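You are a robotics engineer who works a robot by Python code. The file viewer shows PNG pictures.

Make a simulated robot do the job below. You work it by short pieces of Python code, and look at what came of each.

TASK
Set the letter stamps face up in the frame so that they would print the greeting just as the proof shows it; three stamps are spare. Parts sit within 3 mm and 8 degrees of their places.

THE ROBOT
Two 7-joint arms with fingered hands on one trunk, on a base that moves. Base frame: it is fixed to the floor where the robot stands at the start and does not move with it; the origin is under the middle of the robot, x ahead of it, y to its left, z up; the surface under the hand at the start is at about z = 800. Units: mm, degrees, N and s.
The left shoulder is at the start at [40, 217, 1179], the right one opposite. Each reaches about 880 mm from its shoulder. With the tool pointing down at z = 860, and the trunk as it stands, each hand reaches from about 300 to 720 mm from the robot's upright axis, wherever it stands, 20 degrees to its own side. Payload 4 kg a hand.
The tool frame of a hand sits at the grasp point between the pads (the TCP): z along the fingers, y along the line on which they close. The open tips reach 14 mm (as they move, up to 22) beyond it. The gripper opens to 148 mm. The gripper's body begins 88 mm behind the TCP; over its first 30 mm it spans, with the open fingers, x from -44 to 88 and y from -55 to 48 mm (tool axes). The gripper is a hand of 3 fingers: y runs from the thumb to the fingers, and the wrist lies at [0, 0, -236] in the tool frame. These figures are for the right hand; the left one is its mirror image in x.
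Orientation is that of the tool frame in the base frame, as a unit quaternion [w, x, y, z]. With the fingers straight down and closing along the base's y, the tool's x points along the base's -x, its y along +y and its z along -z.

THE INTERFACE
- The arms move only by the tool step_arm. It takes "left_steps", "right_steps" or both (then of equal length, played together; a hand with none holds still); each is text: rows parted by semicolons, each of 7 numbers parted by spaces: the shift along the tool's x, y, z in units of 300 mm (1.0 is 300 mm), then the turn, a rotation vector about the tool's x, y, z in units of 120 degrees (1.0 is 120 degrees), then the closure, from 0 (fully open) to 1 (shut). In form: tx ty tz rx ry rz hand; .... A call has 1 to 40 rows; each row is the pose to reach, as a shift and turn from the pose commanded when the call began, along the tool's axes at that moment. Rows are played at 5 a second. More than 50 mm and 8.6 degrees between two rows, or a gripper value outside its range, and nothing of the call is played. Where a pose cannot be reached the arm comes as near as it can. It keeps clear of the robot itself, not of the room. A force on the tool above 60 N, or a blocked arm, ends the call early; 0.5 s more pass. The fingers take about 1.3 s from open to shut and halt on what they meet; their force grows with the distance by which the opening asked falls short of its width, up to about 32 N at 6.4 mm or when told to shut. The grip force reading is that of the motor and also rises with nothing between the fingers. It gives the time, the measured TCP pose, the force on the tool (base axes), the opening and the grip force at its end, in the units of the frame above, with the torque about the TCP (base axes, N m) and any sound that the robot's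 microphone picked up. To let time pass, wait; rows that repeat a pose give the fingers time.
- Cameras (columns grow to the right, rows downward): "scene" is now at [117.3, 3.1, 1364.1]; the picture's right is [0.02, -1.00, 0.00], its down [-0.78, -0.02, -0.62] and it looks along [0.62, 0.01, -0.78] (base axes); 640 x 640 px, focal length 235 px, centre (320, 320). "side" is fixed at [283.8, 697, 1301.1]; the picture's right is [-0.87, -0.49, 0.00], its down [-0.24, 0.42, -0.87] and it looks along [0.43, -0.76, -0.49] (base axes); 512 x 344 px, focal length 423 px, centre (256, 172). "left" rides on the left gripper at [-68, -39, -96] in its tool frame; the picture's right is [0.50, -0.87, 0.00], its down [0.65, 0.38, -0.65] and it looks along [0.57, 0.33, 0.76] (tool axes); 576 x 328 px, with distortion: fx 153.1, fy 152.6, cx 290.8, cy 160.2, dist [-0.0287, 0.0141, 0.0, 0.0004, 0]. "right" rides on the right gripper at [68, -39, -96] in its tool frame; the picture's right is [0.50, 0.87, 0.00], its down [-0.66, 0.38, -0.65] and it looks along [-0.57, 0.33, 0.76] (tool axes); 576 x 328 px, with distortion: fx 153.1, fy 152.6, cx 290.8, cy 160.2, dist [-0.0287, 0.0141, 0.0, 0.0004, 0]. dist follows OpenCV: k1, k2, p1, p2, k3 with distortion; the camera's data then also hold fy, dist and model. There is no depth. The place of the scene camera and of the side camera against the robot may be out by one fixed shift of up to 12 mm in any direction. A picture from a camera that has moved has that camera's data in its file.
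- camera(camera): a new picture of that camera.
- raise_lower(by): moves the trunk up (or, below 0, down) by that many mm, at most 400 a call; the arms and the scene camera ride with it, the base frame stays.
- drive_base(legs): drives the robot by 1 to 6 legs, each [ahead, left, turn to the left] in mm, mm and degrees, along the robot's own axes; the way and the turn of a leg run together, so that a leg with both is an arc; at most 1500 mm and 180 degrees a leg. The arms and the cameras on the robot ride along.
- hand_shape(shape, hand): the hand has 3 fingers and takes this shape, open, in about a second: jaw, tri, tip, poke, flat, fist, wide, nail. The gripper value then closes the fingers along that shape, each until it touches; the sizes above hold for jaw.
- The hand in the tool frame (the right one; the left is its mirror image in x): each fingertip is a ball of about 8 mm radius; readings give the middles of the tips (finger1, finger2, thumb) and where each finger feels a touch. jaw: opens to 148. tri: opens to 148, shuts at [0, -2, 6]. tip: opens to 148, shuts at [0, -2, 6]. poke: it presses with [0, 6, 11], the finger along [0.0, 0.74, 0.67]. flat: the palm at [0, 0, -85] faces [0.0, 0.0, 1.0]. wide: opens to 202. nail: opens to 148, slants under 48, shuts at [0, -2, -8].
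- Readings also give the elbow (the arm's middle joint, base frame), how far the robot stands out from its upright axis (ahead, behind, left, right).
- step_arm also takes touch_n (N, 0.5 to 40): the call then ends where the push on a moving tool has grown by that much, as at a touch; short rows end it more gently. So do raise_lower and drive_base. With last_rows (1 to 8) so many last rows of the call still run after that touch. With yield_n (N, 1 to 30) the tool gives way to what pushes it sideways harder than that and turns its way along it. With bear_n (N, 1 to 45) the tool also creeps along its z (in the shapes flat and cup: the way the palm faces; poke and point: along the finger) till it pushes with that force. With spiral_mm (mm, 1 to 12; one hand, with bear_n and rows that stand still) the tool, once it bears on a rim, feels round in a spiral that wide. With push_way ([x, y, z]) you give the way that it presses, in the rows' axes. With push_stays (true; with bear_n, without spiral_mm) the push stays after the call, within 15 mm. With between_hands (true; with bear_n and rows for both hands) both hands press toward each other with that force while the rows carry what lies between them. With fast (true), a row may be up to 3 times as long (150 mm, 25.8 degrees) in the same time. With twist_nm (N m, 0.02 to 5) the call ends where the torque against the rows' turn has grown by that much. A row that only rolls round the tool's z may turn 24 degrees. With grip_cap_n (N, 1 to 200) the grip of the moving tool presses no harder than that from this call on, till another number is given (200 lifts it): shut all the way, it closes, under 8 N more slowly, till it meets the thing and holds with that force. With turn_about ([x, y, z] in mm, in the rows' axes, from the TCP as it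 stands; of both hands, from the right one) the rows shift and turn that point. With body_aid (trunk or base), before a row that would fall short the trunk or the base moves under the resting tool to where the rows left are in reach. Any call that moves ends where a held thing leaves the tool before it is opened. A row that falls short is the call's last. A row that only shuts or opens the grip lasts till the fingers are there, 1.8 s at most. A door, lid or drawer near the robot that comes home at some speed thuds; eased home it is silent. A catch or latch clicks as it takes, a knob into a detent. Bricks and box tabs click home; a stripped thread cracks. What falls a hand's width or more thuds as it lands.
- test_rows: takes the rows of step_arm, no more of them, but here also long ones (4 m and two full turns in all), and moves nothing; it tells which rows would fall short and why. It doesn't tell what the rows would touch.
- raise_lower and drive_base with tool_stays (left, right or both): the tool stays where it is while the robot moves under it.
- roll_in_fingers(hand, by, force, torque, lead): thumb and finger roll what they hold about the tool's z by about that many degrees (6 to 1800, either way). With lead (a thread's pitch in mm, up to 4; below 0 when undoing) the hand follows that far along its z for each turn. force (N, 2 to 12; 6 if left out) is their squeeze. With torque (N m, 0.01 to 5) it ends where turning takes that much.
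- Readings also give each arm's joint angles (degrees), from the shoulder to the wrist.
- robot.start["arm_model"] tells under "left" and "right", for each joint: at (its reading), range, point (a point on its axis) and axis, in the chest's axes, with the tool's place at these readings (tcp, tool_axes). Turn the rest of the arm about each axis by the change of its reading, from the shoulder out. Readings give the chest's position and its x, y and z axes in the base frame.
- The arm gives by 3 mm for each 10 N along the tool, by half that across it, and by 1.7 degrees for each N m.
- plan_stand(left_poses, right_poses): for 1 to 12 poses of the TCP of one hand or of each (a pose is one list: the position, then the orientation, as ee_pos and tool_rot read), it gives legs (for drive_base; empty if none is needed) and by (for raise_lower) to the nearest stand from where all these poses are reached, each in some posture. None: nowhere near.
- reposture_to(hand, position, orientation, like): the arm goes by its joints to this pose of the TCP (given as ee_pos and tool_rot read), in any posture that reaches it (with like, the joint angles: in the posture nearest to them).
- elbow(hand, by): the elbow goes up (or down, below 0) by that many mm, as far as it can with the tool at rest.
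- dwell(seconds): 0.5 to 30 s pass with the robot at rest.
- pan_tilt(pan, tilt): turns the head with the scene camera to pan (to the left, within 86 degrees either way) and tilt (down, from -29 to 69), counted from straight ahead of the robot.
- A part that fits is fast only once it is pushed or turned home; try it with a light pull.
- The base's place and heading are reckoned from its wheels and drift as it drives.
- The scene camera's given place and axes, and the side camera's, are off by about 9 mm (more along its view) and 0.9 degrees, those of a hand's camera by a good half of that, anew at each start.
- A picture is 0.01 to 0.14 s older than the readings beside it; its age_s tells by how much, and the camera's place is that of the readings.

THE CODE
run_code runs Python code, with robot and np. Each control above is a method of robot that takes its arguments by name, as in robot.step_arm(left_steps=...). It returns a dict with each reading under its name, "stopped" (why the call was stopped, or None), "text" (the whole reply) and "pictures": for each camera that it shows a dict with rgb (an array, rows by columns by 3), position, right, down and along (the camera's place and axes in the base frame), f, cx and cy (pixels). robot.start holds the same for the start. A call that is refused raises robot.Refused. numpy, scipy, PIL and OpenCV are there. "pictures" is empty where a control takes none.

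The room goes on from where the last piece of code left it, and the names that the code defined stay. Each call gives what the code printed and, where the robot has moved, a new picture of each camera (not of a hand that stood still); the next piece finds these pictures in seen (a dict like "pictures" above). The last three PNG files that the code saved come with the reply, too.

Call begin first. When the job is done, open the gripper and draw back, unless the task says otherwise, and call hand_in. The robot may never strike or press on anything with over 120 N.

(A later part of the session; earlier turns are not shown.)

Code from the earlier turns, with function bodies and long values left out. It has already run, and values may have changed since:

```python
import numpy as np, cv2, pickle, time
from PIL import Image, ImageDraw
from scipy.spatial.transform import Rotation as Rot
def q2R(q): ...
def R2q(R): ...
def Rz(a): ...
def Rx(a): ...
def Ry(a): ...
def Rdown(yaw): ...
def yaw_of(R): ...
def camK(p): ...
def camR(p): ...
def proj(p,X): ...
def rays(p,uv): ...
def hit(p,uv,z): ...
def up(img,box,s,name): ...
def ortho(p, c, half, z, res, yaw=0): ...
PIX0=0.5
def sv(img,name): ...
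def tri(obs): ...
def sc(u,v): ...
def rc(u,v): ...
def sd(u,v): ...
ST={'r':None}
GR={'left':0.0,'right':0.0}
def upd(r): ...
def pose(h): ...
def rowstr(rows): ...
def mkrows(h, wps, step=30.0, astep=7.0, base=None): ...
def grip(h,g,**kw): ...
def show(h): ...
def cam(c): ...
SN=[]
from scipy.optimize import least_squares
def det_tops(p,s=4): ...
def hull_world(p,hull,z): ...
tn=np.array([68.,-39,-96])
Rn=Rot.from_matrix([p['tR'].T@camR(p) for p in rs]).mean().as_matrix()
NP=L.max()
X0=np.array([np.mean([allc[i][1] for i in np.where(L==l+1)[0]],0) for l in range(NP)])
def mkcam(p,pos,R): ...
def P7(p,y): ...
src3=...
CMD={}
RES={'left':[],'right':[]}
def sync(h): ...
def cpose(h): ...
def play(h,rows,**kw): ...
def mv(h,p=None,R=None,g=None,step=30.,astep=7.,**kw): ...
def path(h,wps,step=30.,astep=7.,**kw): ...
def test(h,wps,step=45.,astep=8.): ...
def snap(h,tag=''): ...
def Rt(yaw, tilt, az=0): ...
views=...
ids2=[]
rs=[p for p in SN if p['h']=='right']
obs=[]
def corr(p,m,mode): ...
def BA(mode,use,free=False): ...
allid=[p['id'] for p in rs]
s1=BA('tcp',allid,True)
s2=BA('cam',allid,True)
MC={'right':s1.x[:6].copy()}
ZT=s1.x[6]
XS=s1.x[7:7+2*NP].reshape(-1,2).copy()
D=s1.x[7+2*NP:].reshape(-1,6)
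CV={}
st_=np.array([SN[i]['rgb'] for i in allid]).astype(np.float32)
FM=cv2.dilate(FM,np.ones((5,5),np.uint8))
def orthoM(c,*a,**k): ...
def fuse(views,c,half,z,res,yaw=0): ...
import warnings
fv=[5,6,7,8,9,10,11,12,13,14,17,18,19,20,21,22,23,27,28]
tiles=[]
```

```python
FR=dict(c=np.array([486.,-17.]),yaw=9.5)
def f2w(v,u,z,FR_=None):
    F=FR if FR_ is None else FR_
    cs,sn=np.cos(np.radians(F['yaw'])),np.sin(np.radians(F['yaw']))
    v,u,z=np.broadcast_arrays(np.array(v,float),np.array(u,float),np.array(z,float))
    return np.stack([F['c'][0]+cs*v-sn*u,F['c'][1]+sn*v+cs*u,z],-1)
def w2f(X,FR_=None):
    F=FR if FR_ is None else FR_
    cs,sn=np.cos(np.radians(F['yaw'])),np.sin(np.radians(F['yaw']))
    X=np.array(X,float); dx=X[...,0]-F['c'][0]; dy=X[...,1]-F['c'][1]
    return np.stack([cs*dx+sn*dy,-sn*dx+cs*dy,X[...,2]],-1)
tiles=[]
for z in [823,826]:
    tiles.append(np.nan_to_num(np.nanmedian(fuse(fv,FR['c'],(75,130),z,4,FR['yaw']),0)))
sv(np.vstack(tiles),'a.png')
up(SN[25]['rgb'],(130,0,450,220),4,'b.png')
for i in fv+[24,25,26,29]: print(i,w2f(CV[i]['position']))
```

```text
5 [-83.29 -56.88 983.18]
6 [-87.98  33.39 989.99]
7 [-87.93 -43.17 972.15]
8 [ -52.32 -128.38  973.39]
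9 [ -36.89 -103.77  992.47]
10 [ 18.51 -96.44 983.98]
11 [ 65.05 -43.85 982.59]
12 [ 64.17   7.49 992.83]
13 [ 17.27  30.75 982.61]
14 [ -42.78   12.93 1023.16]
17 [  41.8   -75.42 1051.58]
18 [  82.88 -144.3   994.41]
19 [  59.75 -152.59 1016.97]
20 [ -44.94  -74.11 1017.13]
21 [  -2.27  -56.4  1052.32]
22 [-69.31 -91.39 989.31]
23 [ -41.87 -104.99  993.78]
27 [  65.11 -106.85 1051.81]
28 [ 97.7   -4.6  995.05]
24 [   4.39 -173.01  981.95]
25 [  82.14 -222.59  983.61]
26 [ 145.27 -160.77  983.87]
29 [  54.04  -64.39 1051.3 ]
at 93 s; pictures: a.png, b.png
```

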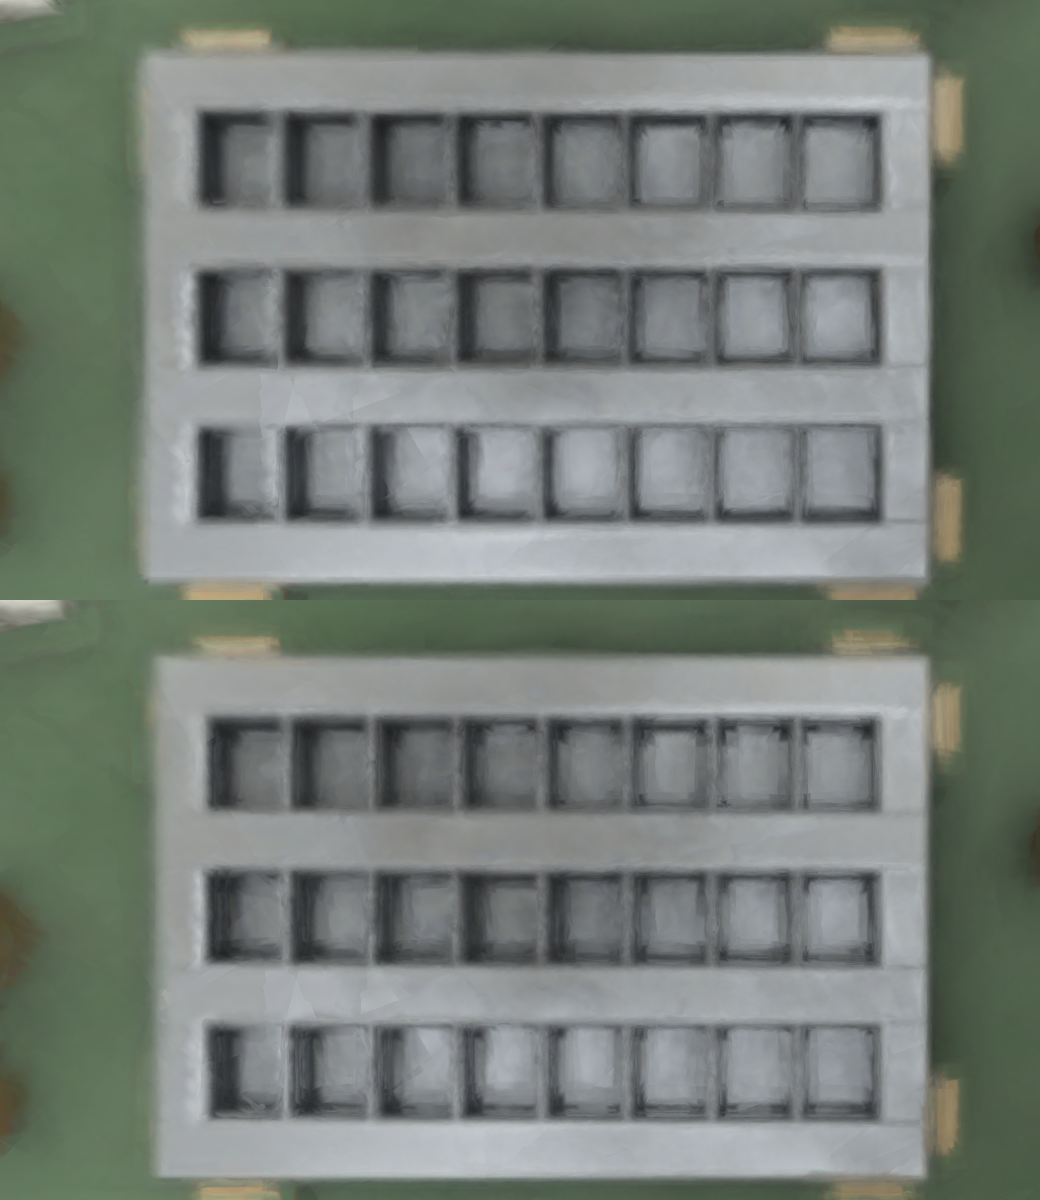

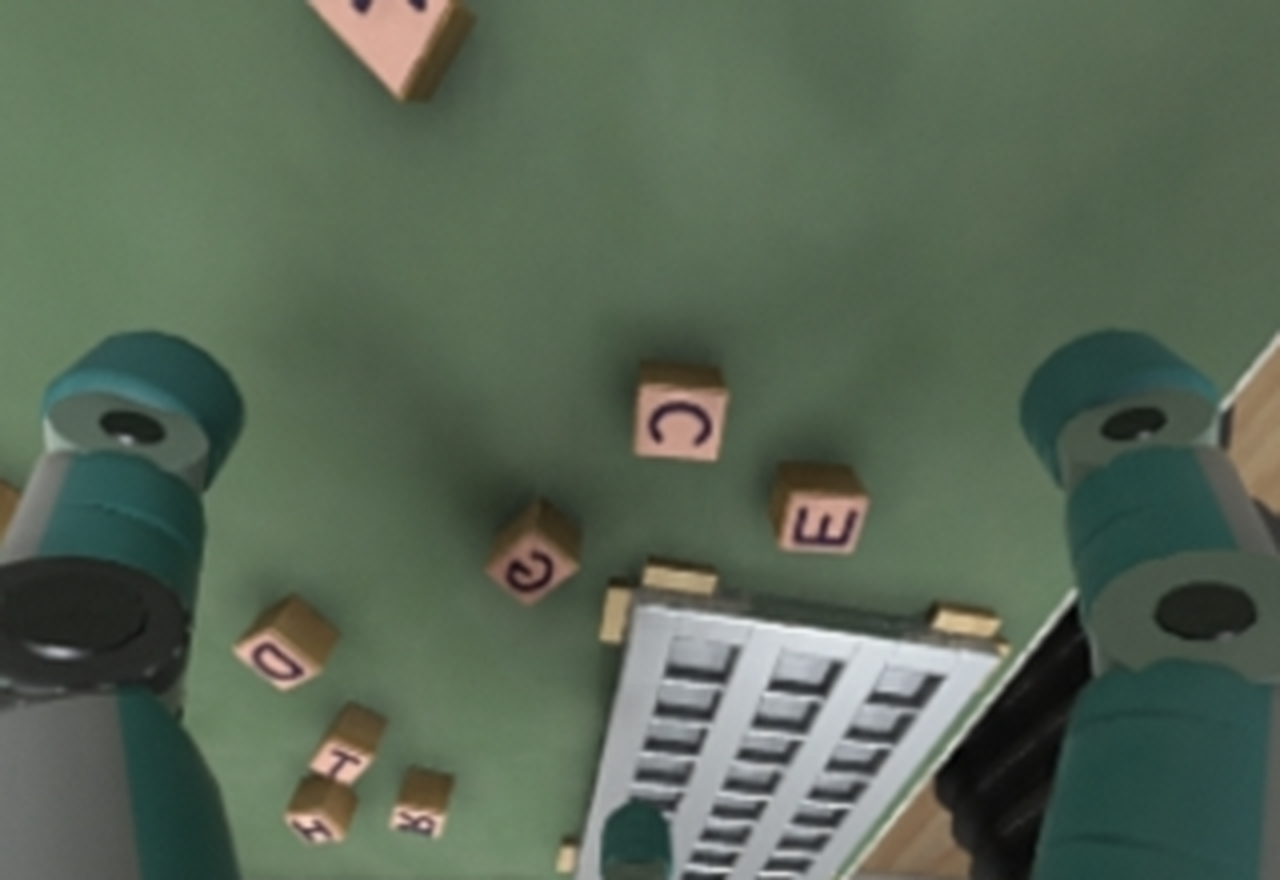

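```python
src4 = r'''
from scipy.optimize import least_squares
from scipy import ndimage as ndi
def samp(img,uv):
    return ndi.map_coordinates(img,[uv[...,1]-PIX0,uv[...,0]-PIX0],order=3,mode='nearest',prefilter=False)
def prefilt(a): return ndi.spline_filter(a.astype(float),3)
def meas_edge(c,img,A,B,Nn,pol,rng=2.5,mask=None,minc=15,n=5):
    # A,B: ends of a short 3D segment; Nn: 3D direction to the side that is brighter if pol>0
    M=(A+B)/2; a,b,m,mn=proj(c,[A,B,M,M+Nn*0.5])
    if min(a.min(),b.min())<5 or max(a[0],b[0])>c['rgb'].shape[1]-5 or max(a[1],b[1])>c['rgb'].shape[0]-5: return None
    t=b-a; t/=np.linalg.norm(t)+1e-9; nn=np.array([-t[1],t[0]])
    if nn@(mn-m)<0: nn=-nn
    pts=proj(c,A+(B-A)*np.linspace(0,1,n)[:,None]); s=np.arange(-rng-.5,rng+.51,.125)
    uv=pts[:,None]+s[None,:,None]*nn
    if mask is not None:
        ii=np.clip(uv[...,1].astype(int),0,mask.shape[0]-1); jj=np.clip(uv[...,0].astype(int),0,mask.shape[1]-1)
        if mask[ii,jj].any(): return None
    pr=samp(img,uv).mean(0); g=pol*(pr[8:]-pr[:-8]); ss=s[4:-4]; k=g.argmax()
    if k==0 or k==len(g)-1 or g[k]<minc: return None
    d=ss[k]+.125*.5*(g[k-1]-g[k+1])/(g[k-1]-2*g[k]+g[k+1]-1e-9)
    return m+d*nn,nn,g[k]
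'''
open('h4.py','w').write(src4); exec(src4)
# params: cx,cy,yaw,ztop,L/2,W/2,pitch,rowpitch,cw/2,ch/2,zfloor
fp=np.array([485.,-21.,9.5,823.7,98,65.5,21.5,39,9.75,11.75,816])
def fedges(f,camf):
    # list of (kind,indices,side) visible from camf (frame coords)
    E=[]
    for sg in (-1,1):
        if sg*camf[0]<f[5]-3: E+=[('ov',k,0,sg) for k in range(-3,4)]
        if sg*camf[1]<f[4]-3: E+=[('ou',k,0,sg) for k in range(-2,3)]
    H=camf[2]-f[3]
    for r in (-1,0,1):
        for k in range(8):
            u=(k-3.5)*f[6]; v=r*f[7]
            for sg in (-1,1):
                if sg*(v+sg*f[9]-camf[0])/H>0.33: E+=[('tv',k,r,sg),('bv',k,r,sg)]
                if sg*(u+sg*f[8]-camf[1])/H>0.33: E+=[('tu',k,r,sg),('bu',k,r,sg)]
    return E
def eseg(f,e):
    kind,k,r,sg=e; F=dict(c=f[:2],yaw=f[2])
    if kind=='ov': a=(sg*f[5],k*20-8,f[3]); b=(sg*f[5],k*20+8,f[3]); n=(-sg,0)
    elif kind=='ou': a=(k*16-7,sg*f[4],f[3]); b=(k*16+7,sg*f[4],f[3]); n=(0,-sg)
    else:
        u=(k-3.5)*f[6]; v=r*f[7]; z=f[3] if kind[0]=='t' else f[10]; q=sg if kind[0]=='t' else -sg
        if kind[1]=='v': a=(v+sg*f[9],u-3.5,z); b=(v+sg*f[9],u+3.5,z); n=(q,0)
        else: a=(v-5,u+sg*f[8],z); b=(v+5,u+sg*f[8],z); n=(0,q)
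    A=f2w(*a,F); B=f2w(*b,F); return A,B,f2w(a[0]+n[0],a[1]+n[1],a[2],F)-A
def fmeas(c,f,rng,mask=FM,flt=None):
    img=prefilt(c['rgb'][...,2]); out=[]
    for e in fedges(f,w2f(c['position'],dict(c=f[:2],yaw=f[2]))):
        if flt and not flt(e): continue
        m=meas_edge(c,img,*eseg(f,e),1,rng=rng,mask=mask)
        if m: out.append((e,m[0],m[1]))
    return out
fv2=[5,6,7,8,9,10,11,12,13,14,15,16,17,18,19,20,21,22,23,24,27,28,29]
def eresid(c,f,ms):
    M=np.array([(lambda s:(s[0]+s[1])/2)(eseg(f,e)) for e,_,_ in ms])
    return ((proj(c,M)-np.array([m[1] for m in ms]))*np.array([m[2] for m in ms])).sum(1)
for rng in (3,2,1.5):
    MS={i:fmeas(CV[i],fp,rng) for i in fv2}
    s=least_squares(lambda f:np.concatenate([eresid(CV[i],f,MS[i]) for i in fv2]),fp,loss='soft_l1',f_scale=.3,max_nfev=12)
    fp=s.x; print(fp,len(s.fun),np.median(abs(s.fun)))
kinds=np.concatenate([[m[0][0] for m in MS[i]] for i in fv2])
for k in set(kinds): print(k,(kinds==k).sum(),np.median(s.fun[kinds==k]),np.std(s.fun[kinds==k]))
```

```text
[482.59 -22.9    9.42 825.11  96.71  65.46  21.4   38.81   9.47  11.65 816.99] 1417 0.14732044401376632
[482.58 -22.91   9.41 825.17  96.67  65.34  21.4   38.78   9.45  11.67 817.01] 1458 0.1568160236861459
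[482.58 -22.92   9.42 825.17  96.67  65.33  21.4   38.77   9.45  11.67 817.01] 1457 0.15601657632062432
ou 128 0.08242163502180898 0.23699107657286722
tv 271 -0.041089848135212145 0.29740795075723736
ov 220 0.05821356146039309 0.2634442265163101
bu 287 0.04879590280291805 0.13967640308116286
bv 263 -0.0387239294196488 0.2331048932227877
tu 288 0.08246911599353943 0.29194972790983903
at 93 s; pictures: none, as the robot has not moved
```

```python
FR=dict(c=fp[:2].copy(),yaw=fp[2])
from scipy.spatial import ConvexHull
def boxpts(x,y,yaw,a,b,z0,z1):
    # letter's up = direction yaw from +x ; a: half width, b: half length
    F=dict(c=np.array([x,y]),yaw=yaw)
    return np.array([f2w(v,u,z,F) for z in (z0,z1) for v,u in ((b,a),(b,-a),(-b,-a),(-b,a))])
def sil_meas(c,img,V,rng,mask=FM):
    uv=proj(c,V); h=ConvexHull(uv).vertices; out=[]; cen=V.mean(0)
    for i,j in zip(h,np.roll(h,-1)):
        if np.linalg.norm(uv[i]-uv[j])<6: continue
        A=V[i]+.25*(V[j]-V[i]); B=V[i]+.75*(V[j]-V[i]); n=cen-(A+B)/2; n/=np.linalg.norm(n)
        m=meas_edge(c,img,A,B,n,1,rng=rng,mask=mask,minc=6)
        if m: out.append(((i,j),m[0],m[1]))
    return out
sel={19:195,18:15,17:-120+0,13:-110,12:180,10:-40,20:-27}
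def rg(c): a=c['rgb'].astype(float); return prefilt(a[...,0]-a[...,1])
RG={i:rg(CV[i]) for i in allid}
keys=list(sel); x=np.r_[9,11,809,830,np.concatenate([[*XS[l],sel[l]] for l in keys])]
def VV(x,k): return boxpts(*x[4+3*k:7+3*k],*x[:4])
for rng in (2.5,2,1.5):
    M=[(k,i,sil_meas(CV[i],RG[i],VV(x,k),rng)) for k,l in enumerate(keys) for i in allid if any(o[0]==i and o[1]==l for o in obs) and np.linalg.norm(CV[i]['position'][:2]-XS[l])<200]
    M=[m for m in M if m[2]]
    def res(x):
        out=[]; Vs=[VV(x,k) for k in range(len(keys))]
        for k,i,ms in M:
            V=Vs[k]; out.append(((proj(CV[i],[(V[e[0]]+V[e[1]])/2 for e,_,_ in ms])-np.array([m[1] for m in ms]))*np.array([m[2] for m in ms])).sum(1))
        return np.concatenate(out)
    s=least_squares(res,x,loss='soft_l1',f_scale=.3,max_nfev=15); x=s.x; print(x[:4],len(s.fun),np.median(abs(s.fun)))
print(x[4:].reshape(-1,3))
def overlay(c,polys,box,s,col=(255,255,0)):
    x0,y0,x1,y1=box
    im=Image.fromarray(c['rgb'][y0:y1,x0:x1]).resize(((x1-x0)*s,(y1-y0)*s),Image.BICUBIC); d=ImageDraw.Draw(im)
    for pl in polys:
        uv=(proj(c,pl)-[x0,y0])*s; d.line([tuple(q) for q in uv],fill=col,width=1)
    return np.array(im)
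def boxl(V): return [V[[0,1,2,3,0]],V[[4,5,6,7,4]]]+[V[[i,i+4]] for i in range(4)]
sv(overlay(CV[25],sum([boxl(VV(x,k)) for k in range(len(keys))],[]),(180,80,360,215),7),'a.png')
up(SN[13]['rgb'],(400,0,576,130),6,'b.png')
```

```text
[  8.82  10.86 810.35 831.85] 361 0.1525711550659315
[  8.81  10.84 810.32 831.87] 363 0.15991626699338402
[  8.8   10.85 810.34 831.86] 365 0.15888350326861125
[[ 524.64 -156.97  197.16]
 [ 573.85 -169.62   13.58]
 [ 599.15 -113.25 -120.7 ]
 [ 649.96    3.78 -111.87]
 [ 616.08   36.23  178.04]
 [ 672.49  -46.96  -42.16]
 [ 652.99 -221.94  -22.86]]
at 93 s; pictures: a.png, b.png
```

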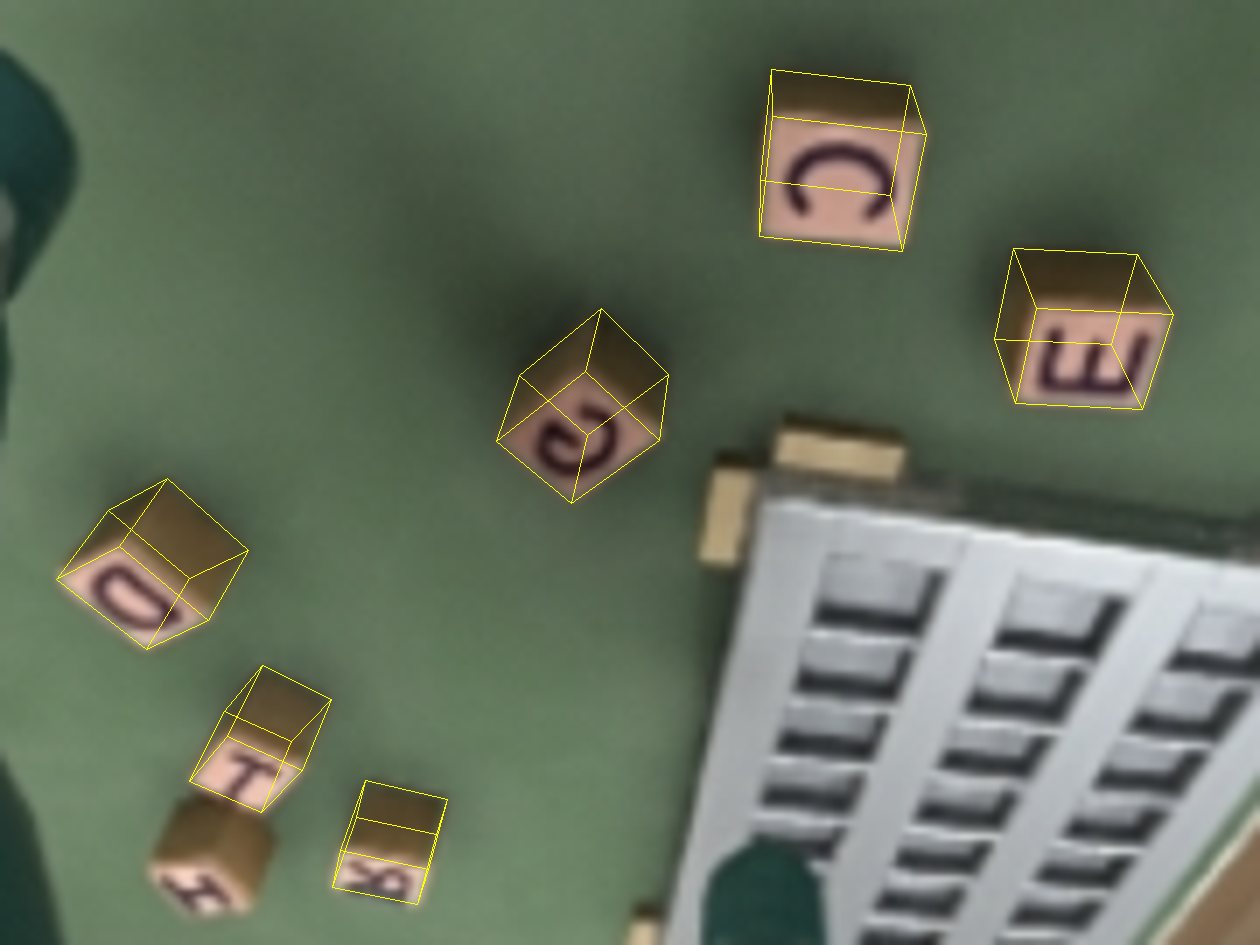

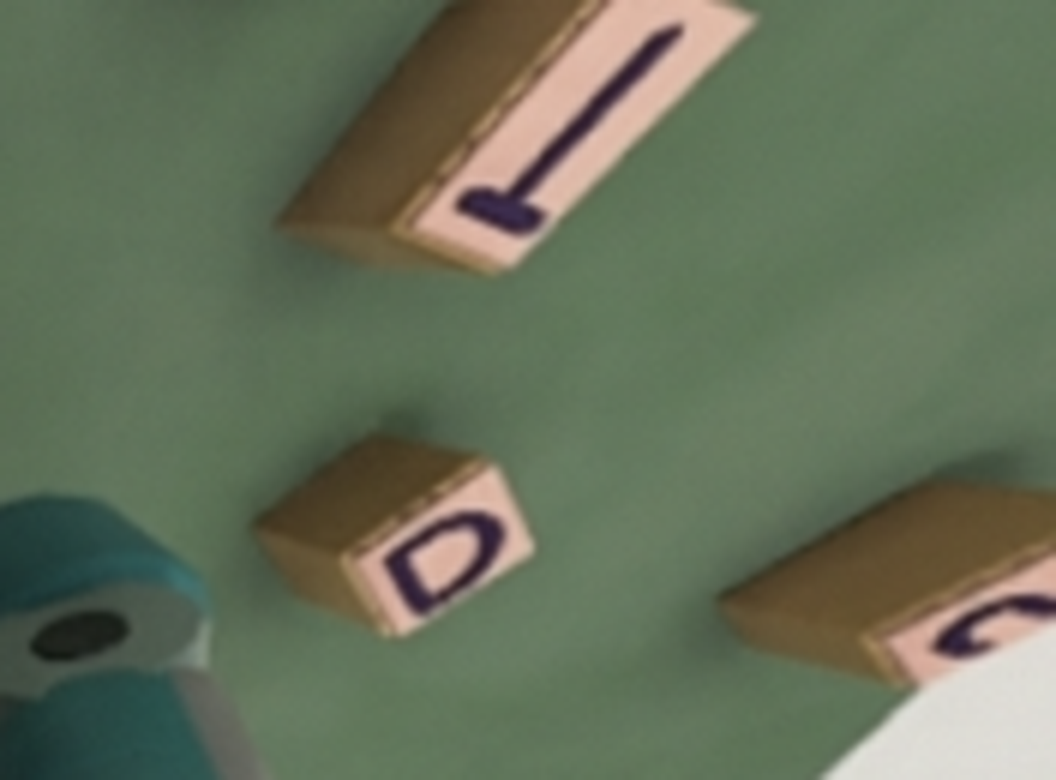

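```python
mv('right',[540,-150,930],Rdown(197),0.0)
out=[]
for sh in ['tip','nail']:
    upd(robot.hand_shape(shape=sh,hand='right')); GR['right']=0
    upd(robot.hand_shape(shape=sh,hand='left')); GR['left']=0
    for g in (0.72,0.83):
        grip('right',g); grip('left',g); upd(robot.dwell(seconds=1)); p=snap('right',sh); q=snap('side',sh)
        print(sh,g,p['w'],p['tips'].tolist())
        c=corr(p,MC['right'],'tcp'); circ=[]
        for t in p['tips']:
            T=p['tp']+p['tR']@t; v=T-c['position']; v/=np.linalg.norm(v); a=np.cross(v,[0,0,1]); a/=np.linalg.norm(a); b=np.cross(v,a)
            circ.append(np.array([T+8*(a*np.cos(k)+b*np.sin(k)) for k in np.linspace(0,2*np.pi,30)]))
        out.append(np.hstack([overlay(c,circ,(200,110,380,210),4),cv2.resize(q['rgb'][60:193,320:440],(360,400),interpolation=cv2.INTER_CUBIC)]))
sv(np.vstack(out[:2]),'a.png'); sv(np.vstack(out[2:]),'b.png')
```

```text
tip 0.72 40.8 [[23.7, 13.9, 5.8], [-25.0, 15.1, 6.0], [0.0, -27.8, 5.9]]
tip 0.83 25.4 [[17.1, 9.9, 6.0], [-18.0, 10.1, 5.8], [0.0, -21.2, 6.3]]
nail 0.72 40.1 [[24.5, 14.1, -8.2], [-25.5, 13.8, -7.6], [-0.3, -29.5, -8.1]]
nail 0.83 24.9 [[16.9, 10.9, -7.8], [-16.9, 9.6, -9.3], [0.2, -21.5, -7.4]]
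at 120 s; pictures: scene, right, left, side, a.png, b.png
```

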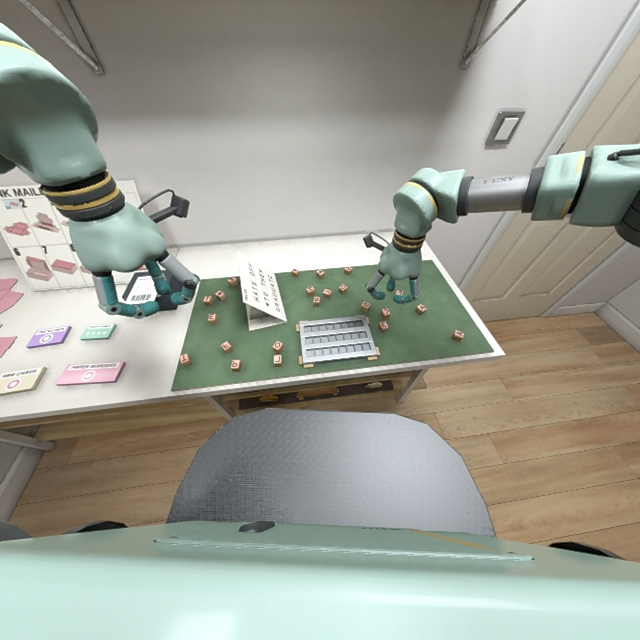

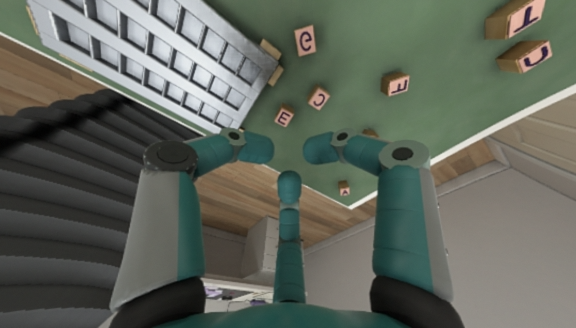

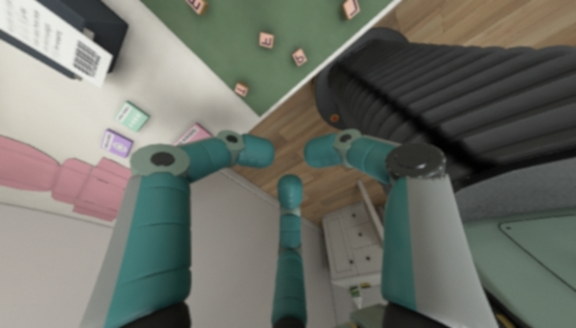

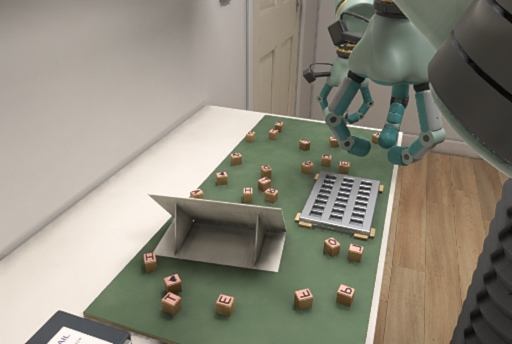

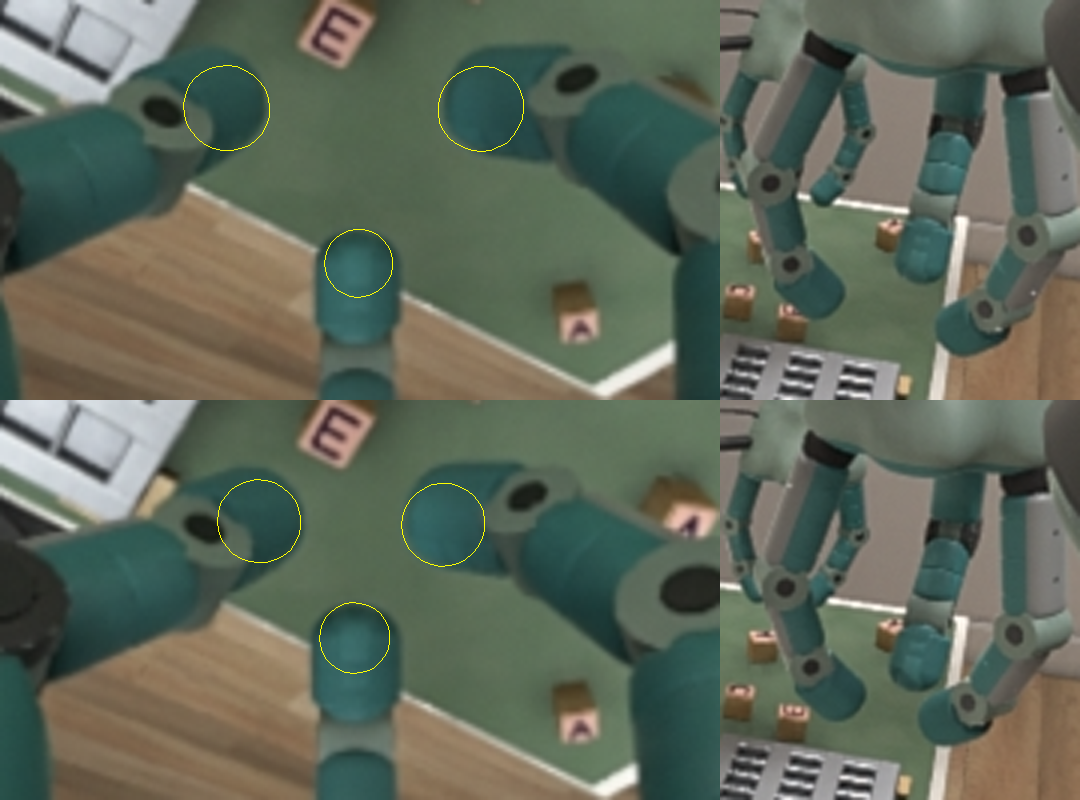

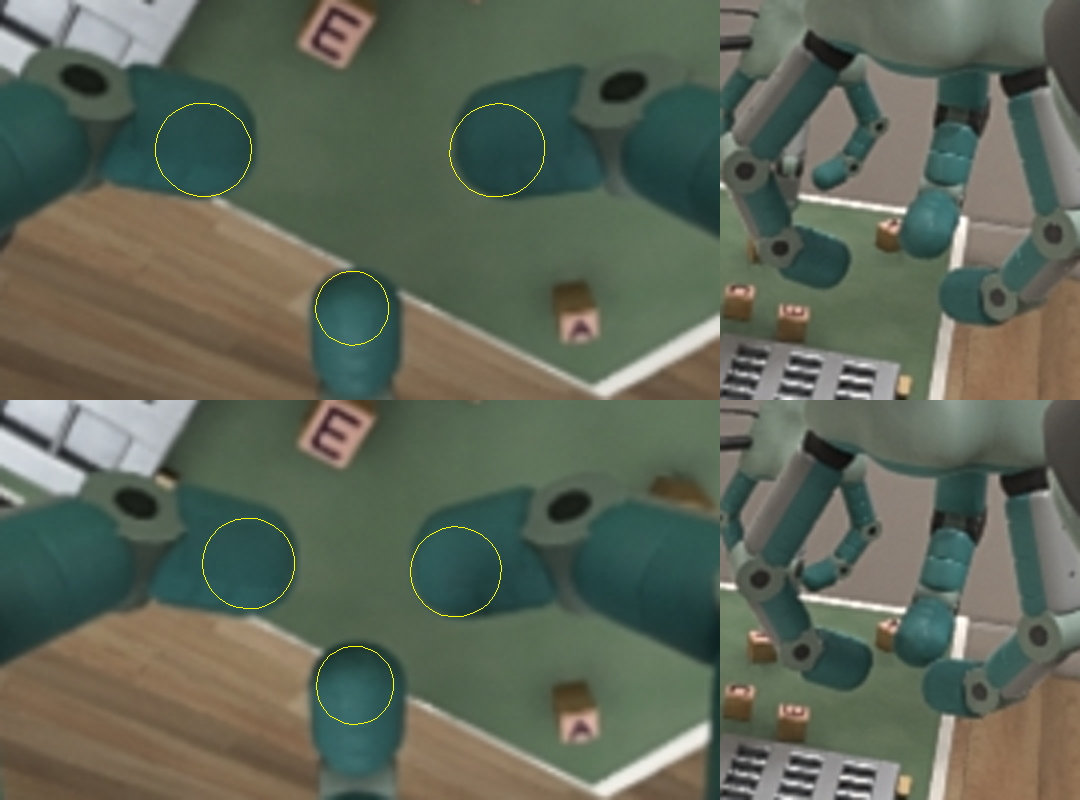

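```python
upd(robot.hand_shape(shape='tip',hand='right')); GR['right']=0
upd(robot.hand_shape(shape='tip',hand='left')); GR['left']=0
mv('right',[500,-40,960],Rdown(75),0.0); p=snap('right','proof'); c=corr(p,MC['right'],'tcp')
sp=cam('scene')
for uv in [(232.8,281.5),(221,295),(208,300.5),(212.5,318),(185.5,359.5)]: print(hit(sp,uv,836))
pts=[(800,-196),(762,-292),(501,-359),(749,116),(700,320),(600,360),(401,365),(448,131),(432,45),(456,-103),(533,-90),(508,58)]
for yw in (0,90,180,270):
    print(yw,robot.plan_stand(right_poses=[P7((*q,840),yw) for q in pts])['text'])
# proof plane
A=np.array([547.,110,812]); Bv=np.array([516.,200,930])-A; U=np.array([728,270.,930])-np.array([516.,200,930]); U/=np.linalg.norm(U); Bv-=U*(Bv@U); Bv/=np.linalg.norm(Bv)
a,b=np.meshgrid(np.arange(-30,260,.4),np.arange(180,-20,-.4))
def rect(c):
    uv=(proj(c,(A+a[...,None]*U+b[...,None]*Bv).reshape(-1,3))-.5).reshape(*a.shape,2).astype(np.float32)
    return cv2.remap(c['rgb'],uv[...,0],uv[...,1],cv2.INTER_CUBIC)
sv(np.vstack([np.hstack([rect(c),rect(CV[10])]),np.hstack([rect(CV[0]),rect(CV[9])])]),'a.png')
```

```text
[[695.62 303.49 836.  ]]
[[632.71 324.7  836.  ]]
[[608.29 357.9  836.  ]]
[[539.7 322.8 836. ]]
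[[403.69 349.52 836.  ]]
0 legs: None
by: None
90 legs: None
by: None
180 legs: None
by: None
270 legs: None
by: None
at 126 s; pictures: scene, right, left, side, a.png
```

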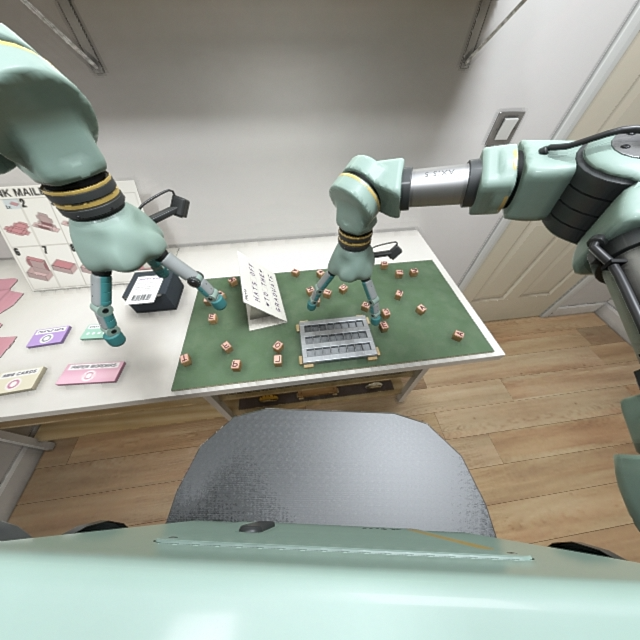

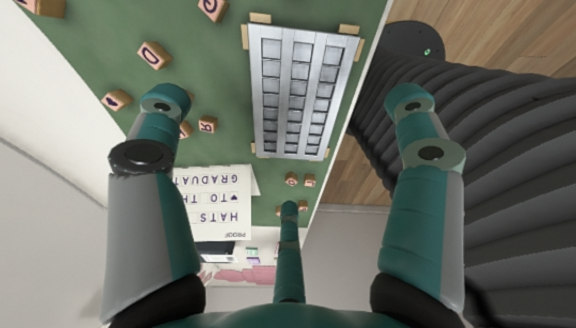

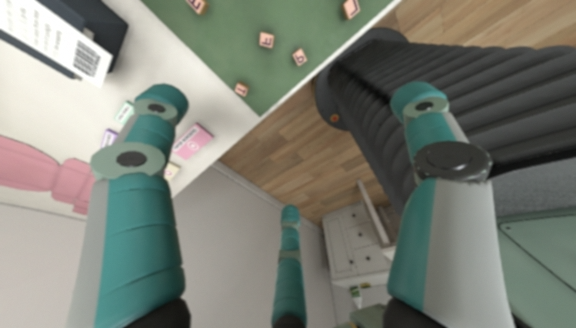

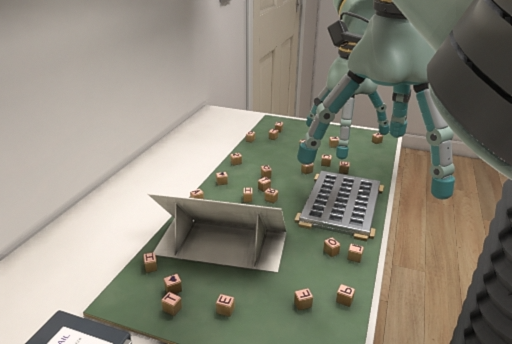

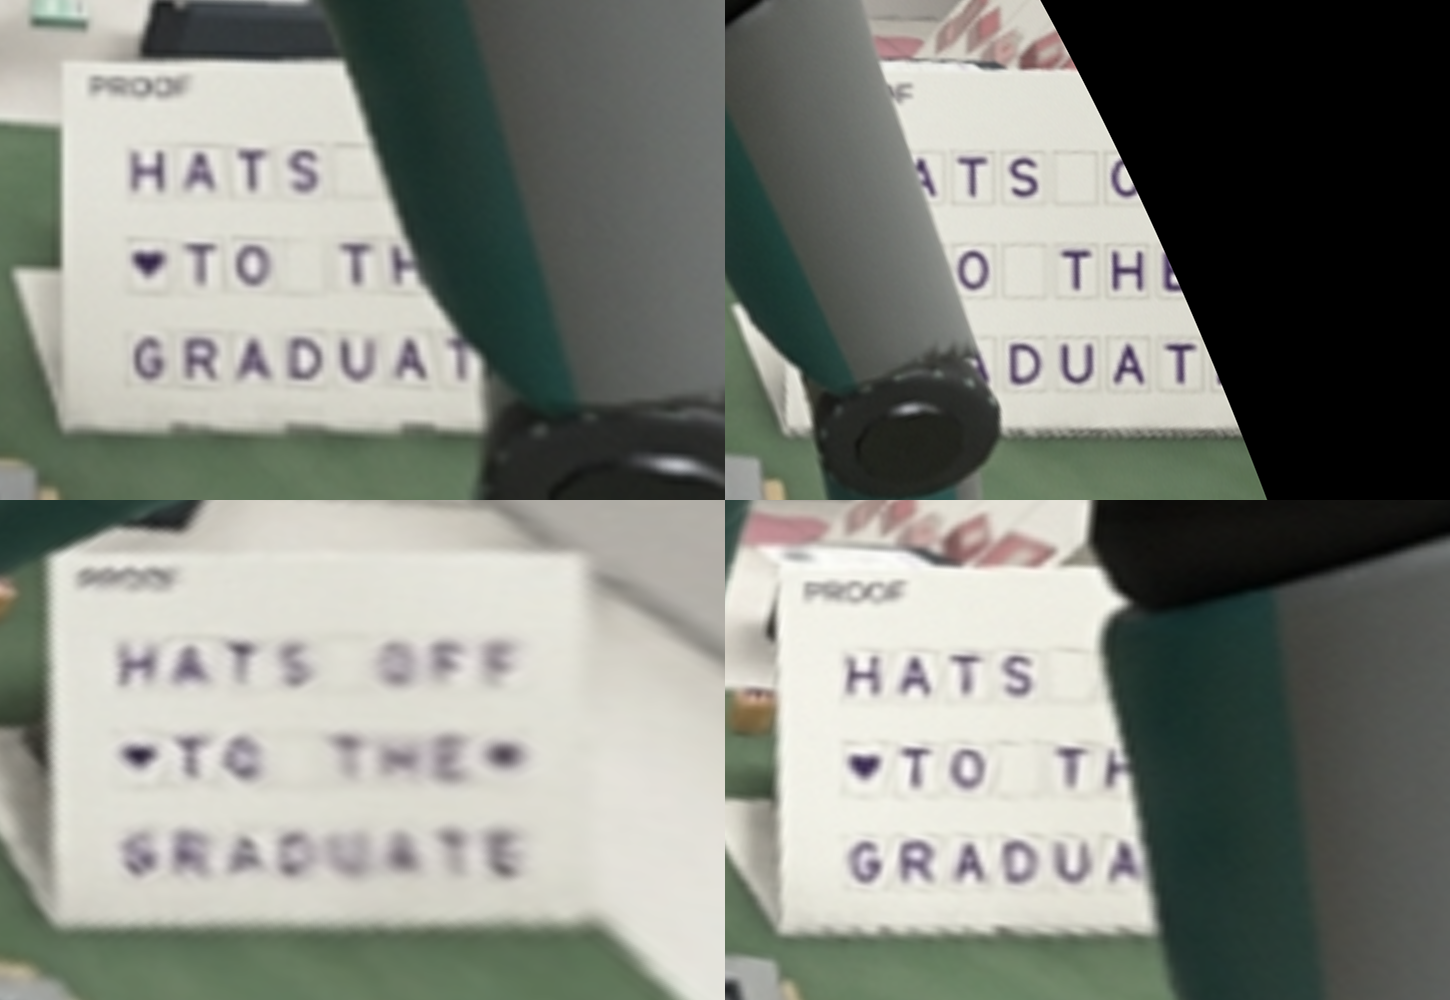

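```python
mv('right',[490,-240,900],Rdown(150),0.83,astep=8)
mv('right',[490,-240,836],step=15); upd(robot.dwell(seconds=0.5))
for z in np.arange(830,819,-1.):
    mv('right',[490,-240,z]); r=upd(robot.dwell(seconds=0.5))
    print(z,r['right_ee_pos'],r['right_mean force'],np.array(r['right_fingertips'])[:,2],[ (k,v) for k,v in r.items() if 'touch' in k])
    if r['right_mean force'][2]>4: break
print(r['text'])
mv('right',[490,-240,870])
print(np.mean(RES['right'],0))
```

```text
830.0 [489.4, -241.8, 830.7] [-0.32, -0.06, -0.14] [5.3 5.7 6.1] []
829.0 [489.5, -241.7, 830.4] [-0.09, 0.02, 0.12] [5.3 5.7 6.1] []
828.0 [487.6, -240.7, 827.2] [0.15, -0.47, 0.0] [5.3 5.7 6.1] []
827.0 [488.5, -240.5, 827.0] [-0.15, -0.3, 0.01] [5.3 5.7 6.1] []
826.0 [488.6, -240.3, 826.7] [-0.2, -0.34, 0.26] [5.3 5.7 6.1] []
825.0 [489.4, -240.3, 824.4] [-0.01, 0.06, -0.15] [5.3 5.7 6.1] []
824.0 [488.5, -242.0, 823.4] [-0.03, -0.27, 0.68] [5.3 5.7 6.1] []
823.0 [489.2, -240.6, 822.2] [0.3, 0.28, 0.99] [5.3 5.7 5.7] [('right_touch', [None, None, [-1.8, -21.1, 15.0]])]
822.0 [488.9, -243.4, 823.6] [0.43, 0.33, 1.29] [5.3 5.7 5.7] [('right_touch', [None, None, [-2.2, -22.2, 15.4]])]
821.0 [489.0, -243.4, 823.3] [-0.06, 0.79, 2.02] [5.3 5.7 6.1] [('right_touch', [None, [-16.7, 9.4, 14.7], [-1.5, -21.7, 14.6]])]
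820.0 [489.0, -242.9, 823.4] [-0.74, -0.16, 5.9] [5.3 5.6 6. ] [('right_touch', [None, [-16.7, 8.3, 14.9], [-1.5, -22.5, 15.0]])]
t: 142.2
left_ee_pos: [367.0, 261.2, 1081.8]
left_tool_rot: [-0.001, -0.001, 1.0, -0.001]
left_contact_force: [0.0, -0.6, 1.3]
left_mean force: [-0.09, 0.04, -0.3]
left_ft_torque: [0.01, 0.02, 0.01]
left_gripper_width: 146.6
left_grip_force: 0.1
left_shape: tip
left_fingertips: [[-71.0, 41.1, 6.0], [69.3, 41.2, 5.9], [0.2, -82.1, 6.1]]
left_joint angles: [112.6, 57.3, -87.7, 125.3, -111.0, 124.3, -63.2]
left_elbow: [246.5, 509.7, 1259.4]
right_ee_pos: [489.0, -242.9, 823.4]
right_tool_rot: [0.001, 0.965, -0.263, 0.001]
right_contact_force: [-1.1, 0.4, 6.5]
right_mean force: [-0.74, -0.16, 5.9]
right_ft_torque: [0.02, 0.01, 0.02]
right_gripper_width: 25.6
right_grip_force: 0.1
right_shape: tip
right_fingertips: [[18.2, 9.4, 5.3], [-16.6, 9.8, 5.6], [-0.5, -20.1, 6.0]]
right_touch: [-, [-16.7, 8.3, 14.9], [-1.5, -22.5, 15.0]]
right_joint angles: [96.3, 41.0, -121.5, 101.2, -111.3, 73.3, -20.7]
right_elbow: [332.7, -434.9, 1190.6]
trunk travel left (down, up): [-345.0, 161.0]
robot x, y, heading: [2.2, -0.6, -0.0]
stands out: [597.0, 276.0, 573.0, 515.0]
chest position: [3.4, 0.6, 1173.8]
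chest axes: [[1.0, 0.0, -0.0035], [0.0, 1.0, -0.0005], [0.0035, 0.0005, 1.0]]
head pan, tilt: [1.2, 51.1]
[-0.82 -0.73  0.54 -0.13 -0.29 -0.33]
at 143 s; pictures: scene, right, side
```

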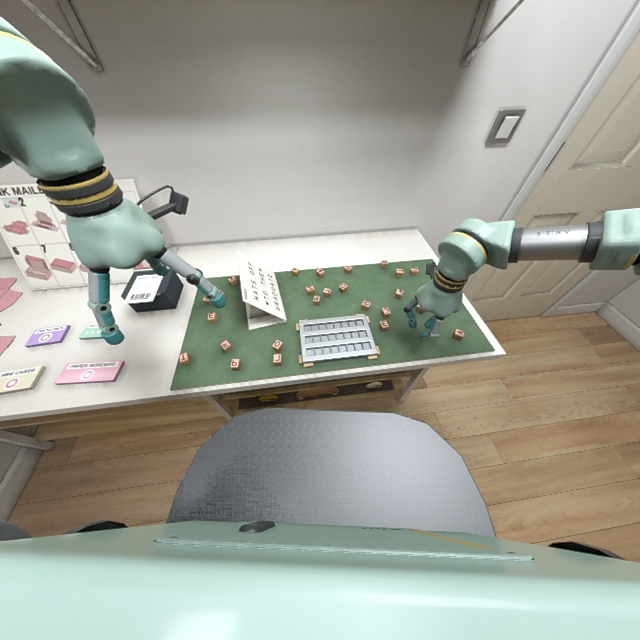

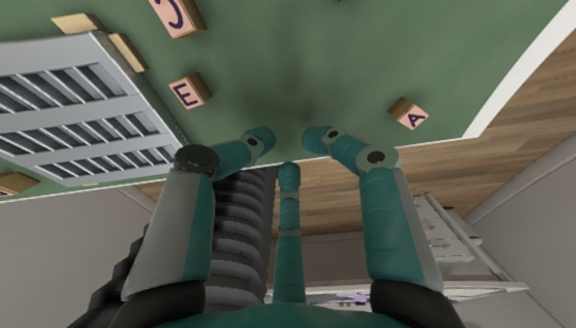

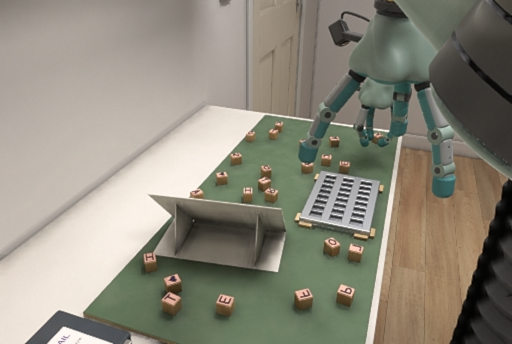

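```python
MC['right'][2]+=1.5
ZM,ZS,ZF,ZB=808.8,830.4,823.6,815.5
fp[3]=ZF; fp[10]=ZB
for i in CV: CV[i]=mkcam(CV[i],CV[i]['position']-[0,0,1.5],camR(CV[i]))
SA,SB,SH=8.85,10.87,21.6
def ccam(p,off=None):
    # camera from the commanded pose plus the running offset
    o=np.mean(RES[p['h']][-25:],0) if off is None else off
    q=dict(p); q['cp']=p['cp']+o[:3]; q['cR']=Rot.from_rotvec(np.radians(o[3:])).as_matrix()@p['cR']
    return corr(q,MC[p['h']],'cmd')
def recenter(h):
    o=np.mean(RES[h][-25:],0); p,R=CMD[h]
    CMD[h]=(p+o[:3],Rot.from_rotvec(np.radians(o[3:])).as_matrix()@R); RES[h][:]=[r-o for r in RES[h]]
    return o
print(recenter('right'))
def tealmask(c):
    a=c['rgb'].astype(float); m=(a[...,2]>a[...,0]*1.25+3)&(a[...,1]>a[...,0]*1.25)&(a[...,2]>0.85*a[...,1])
    return cv2.dilate(m.astype(np.uint8),np.ones((3,3),np.uint8))
def fit_stamp(c,x0,z0,rngs=(4,2.5,1.5),mask=None):
    img=rg(c); x=np.array(x0,float); mask=tealmask(c) if mask is None else mask
    Vf=lambda x:boxpts(*x,SA,SB,z0,z0+SH)
    for rng in rngs:
        ms=sil_meas(c,img,Vf(x),rng,mask)
        if len(ms)<3: print('few edges',len(ms)); return x,9,len(ms)
        def res(y):
            V=Vf(y); return np.r_[((proj(c,[(V[e[0]]+V[e[1]])/2 for e,_,_ in ms])-np.array([m[1] for m in ms]))*np.array([m[2] for m in ms])).sum(1),(y-x)*[.02,.02,.005]]
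        s=least_squares(res,x,loss='soft_l1',f_scale=.3); x=s.x
    return x,np.abs(s.fun[:-3]).max(),len(ms)
E0=[524.64,-156.97,197.16]
R=Rdown(E0[2])
mv('right',np.r_[E0[:2],870]-R@[0,7,0],R,0.6); upd(robot.dwell(seconds=0.5))
p=snap('right','hover'); c=ccam(p); e=fit_stamp(c,E0,ZM); print(e)
sv(overlay(c,boxl(boxpts(*e[0],SA,SB,ZM,ZS)),(200,60,380,200),5),'a.png')
```

```text
[-0.98 -0.83  0.6  -0.13 -0.3  -0.36]
(array([ 524.34, -157.17,  195.82]), np.float64(0.2651895589259142), 5)
at 146 s; pictures: scene, right, side, a.png
```

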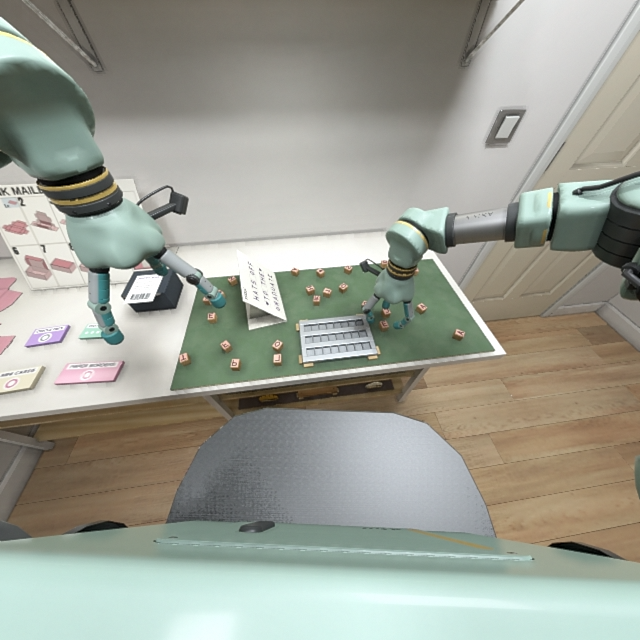

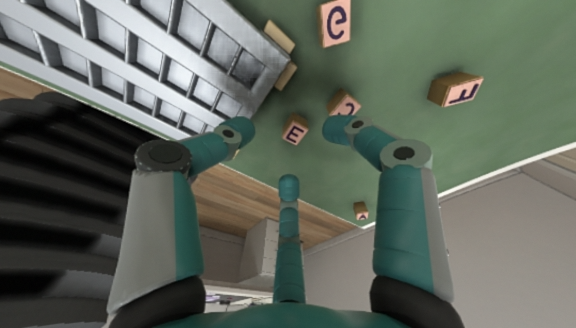

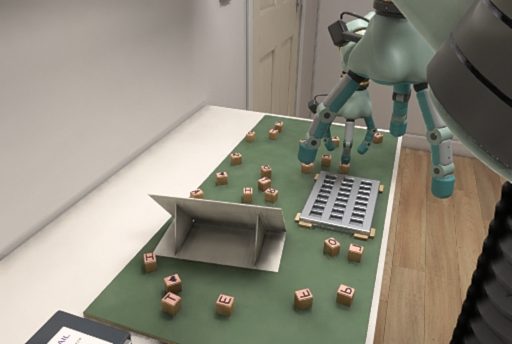

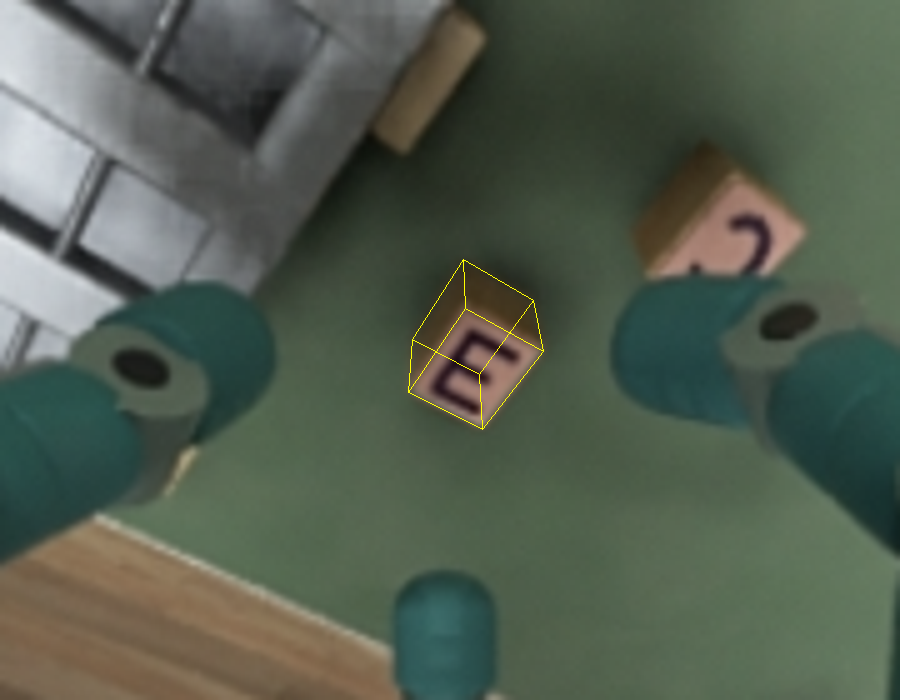

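```python
def gw(w): return 1-w/147.8
A0=[593.6,-278.5,36]
R=Rdown(A0[2])
mv('right',np.r_[A0[:2],870]-R@[0,7,0],R,0.6,astep=8); upd(robot.dwell(seconds=0.5))
p=snap('right','hover'); c=ccam(p); e=fit_stamp(c,A0,ZM); print(e); A1=e[0]
o1=overlay(c,boxl(boxpts(*e[0],SA,SB,ZM,ZS)),(220,80,360,200),4)
R=Rdown(A1[2]); T=np.r_[A1[:2],834]-R@[0,7,0]
mv('right',T+[0,0,15],R,gw(36)); mv('right',T,R,gw(36),step=5); upd(robot.dwell(seconds=0.5))
def fstate(h='right'):
    r=ST['r']; print('w',r[h+'_gripper_width'],'gf',r[h+'_grip_force'],'tips',r[h+'_fingertips'],'touch',r.get(h+'_touch'),'F',r.get(h+'_mean force',r[h+'_contact_force']))
outs=[o1]
def look(x,z0=None):
    p=snap('right','grip'); c=ccam(p); z0=ZM if z0 is None else z0
    outs.append(overlay(c,boxl(boxpts(*x,SA,SB,z0,z0+SH)),(220,80,360,200),4)); return c
fstate(); look(A1)
for w in (30,26,22):
    grip('right',gw(w),grip_cap_n=6); upd(robot.dwell(seconds=0.7)); fstate(); look(A1)
outs.append(outs[0]*0)
sv(np.vstack([np.hstack(outs[:3]),np.hstack(outs[3:6])]),'a.png')
```

```text
(array([ 592.33, -278.03,   34.13]), np.float64(0.17132948938793632), 5)
w 35.9 gf 0.0 tips [[22.6, 13.0, 6.0], [-21.8, 13.0, 6.1], [0.1, -25.7, 6.3]] touch None F [-0.14, -0.25, -0.2]
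w 29.6 gf 0.1 tips [[20.4, 11.9, 6.2], [-20.1, 12.7, 5.7], [-0.1, -22.6, 5.6]] touch None F [0.08, 0.08, -0.23]
w 27.3 gf 0.1 tips [[19.1, 11.3, 6.2], [-17.4, 11.3, 5.8], [0.4, -21.1, 5.6]] touch None F [0.14, 0.1, 0.33]
w 24.1 gf 6.5 tips [[17.7, 7.4, 4.8], [-15.1, 6.8, 5.4], [-0.4, -14.8, 4.0]] touch [[10.9, 7.2, 5.0], [-10.9, 6.9, 5.2], [-0.5, -6.5, 4.0]] F [-0.22, -0.28, -0.22]
at 159 s; pictures: scene, right, side, a.png
```

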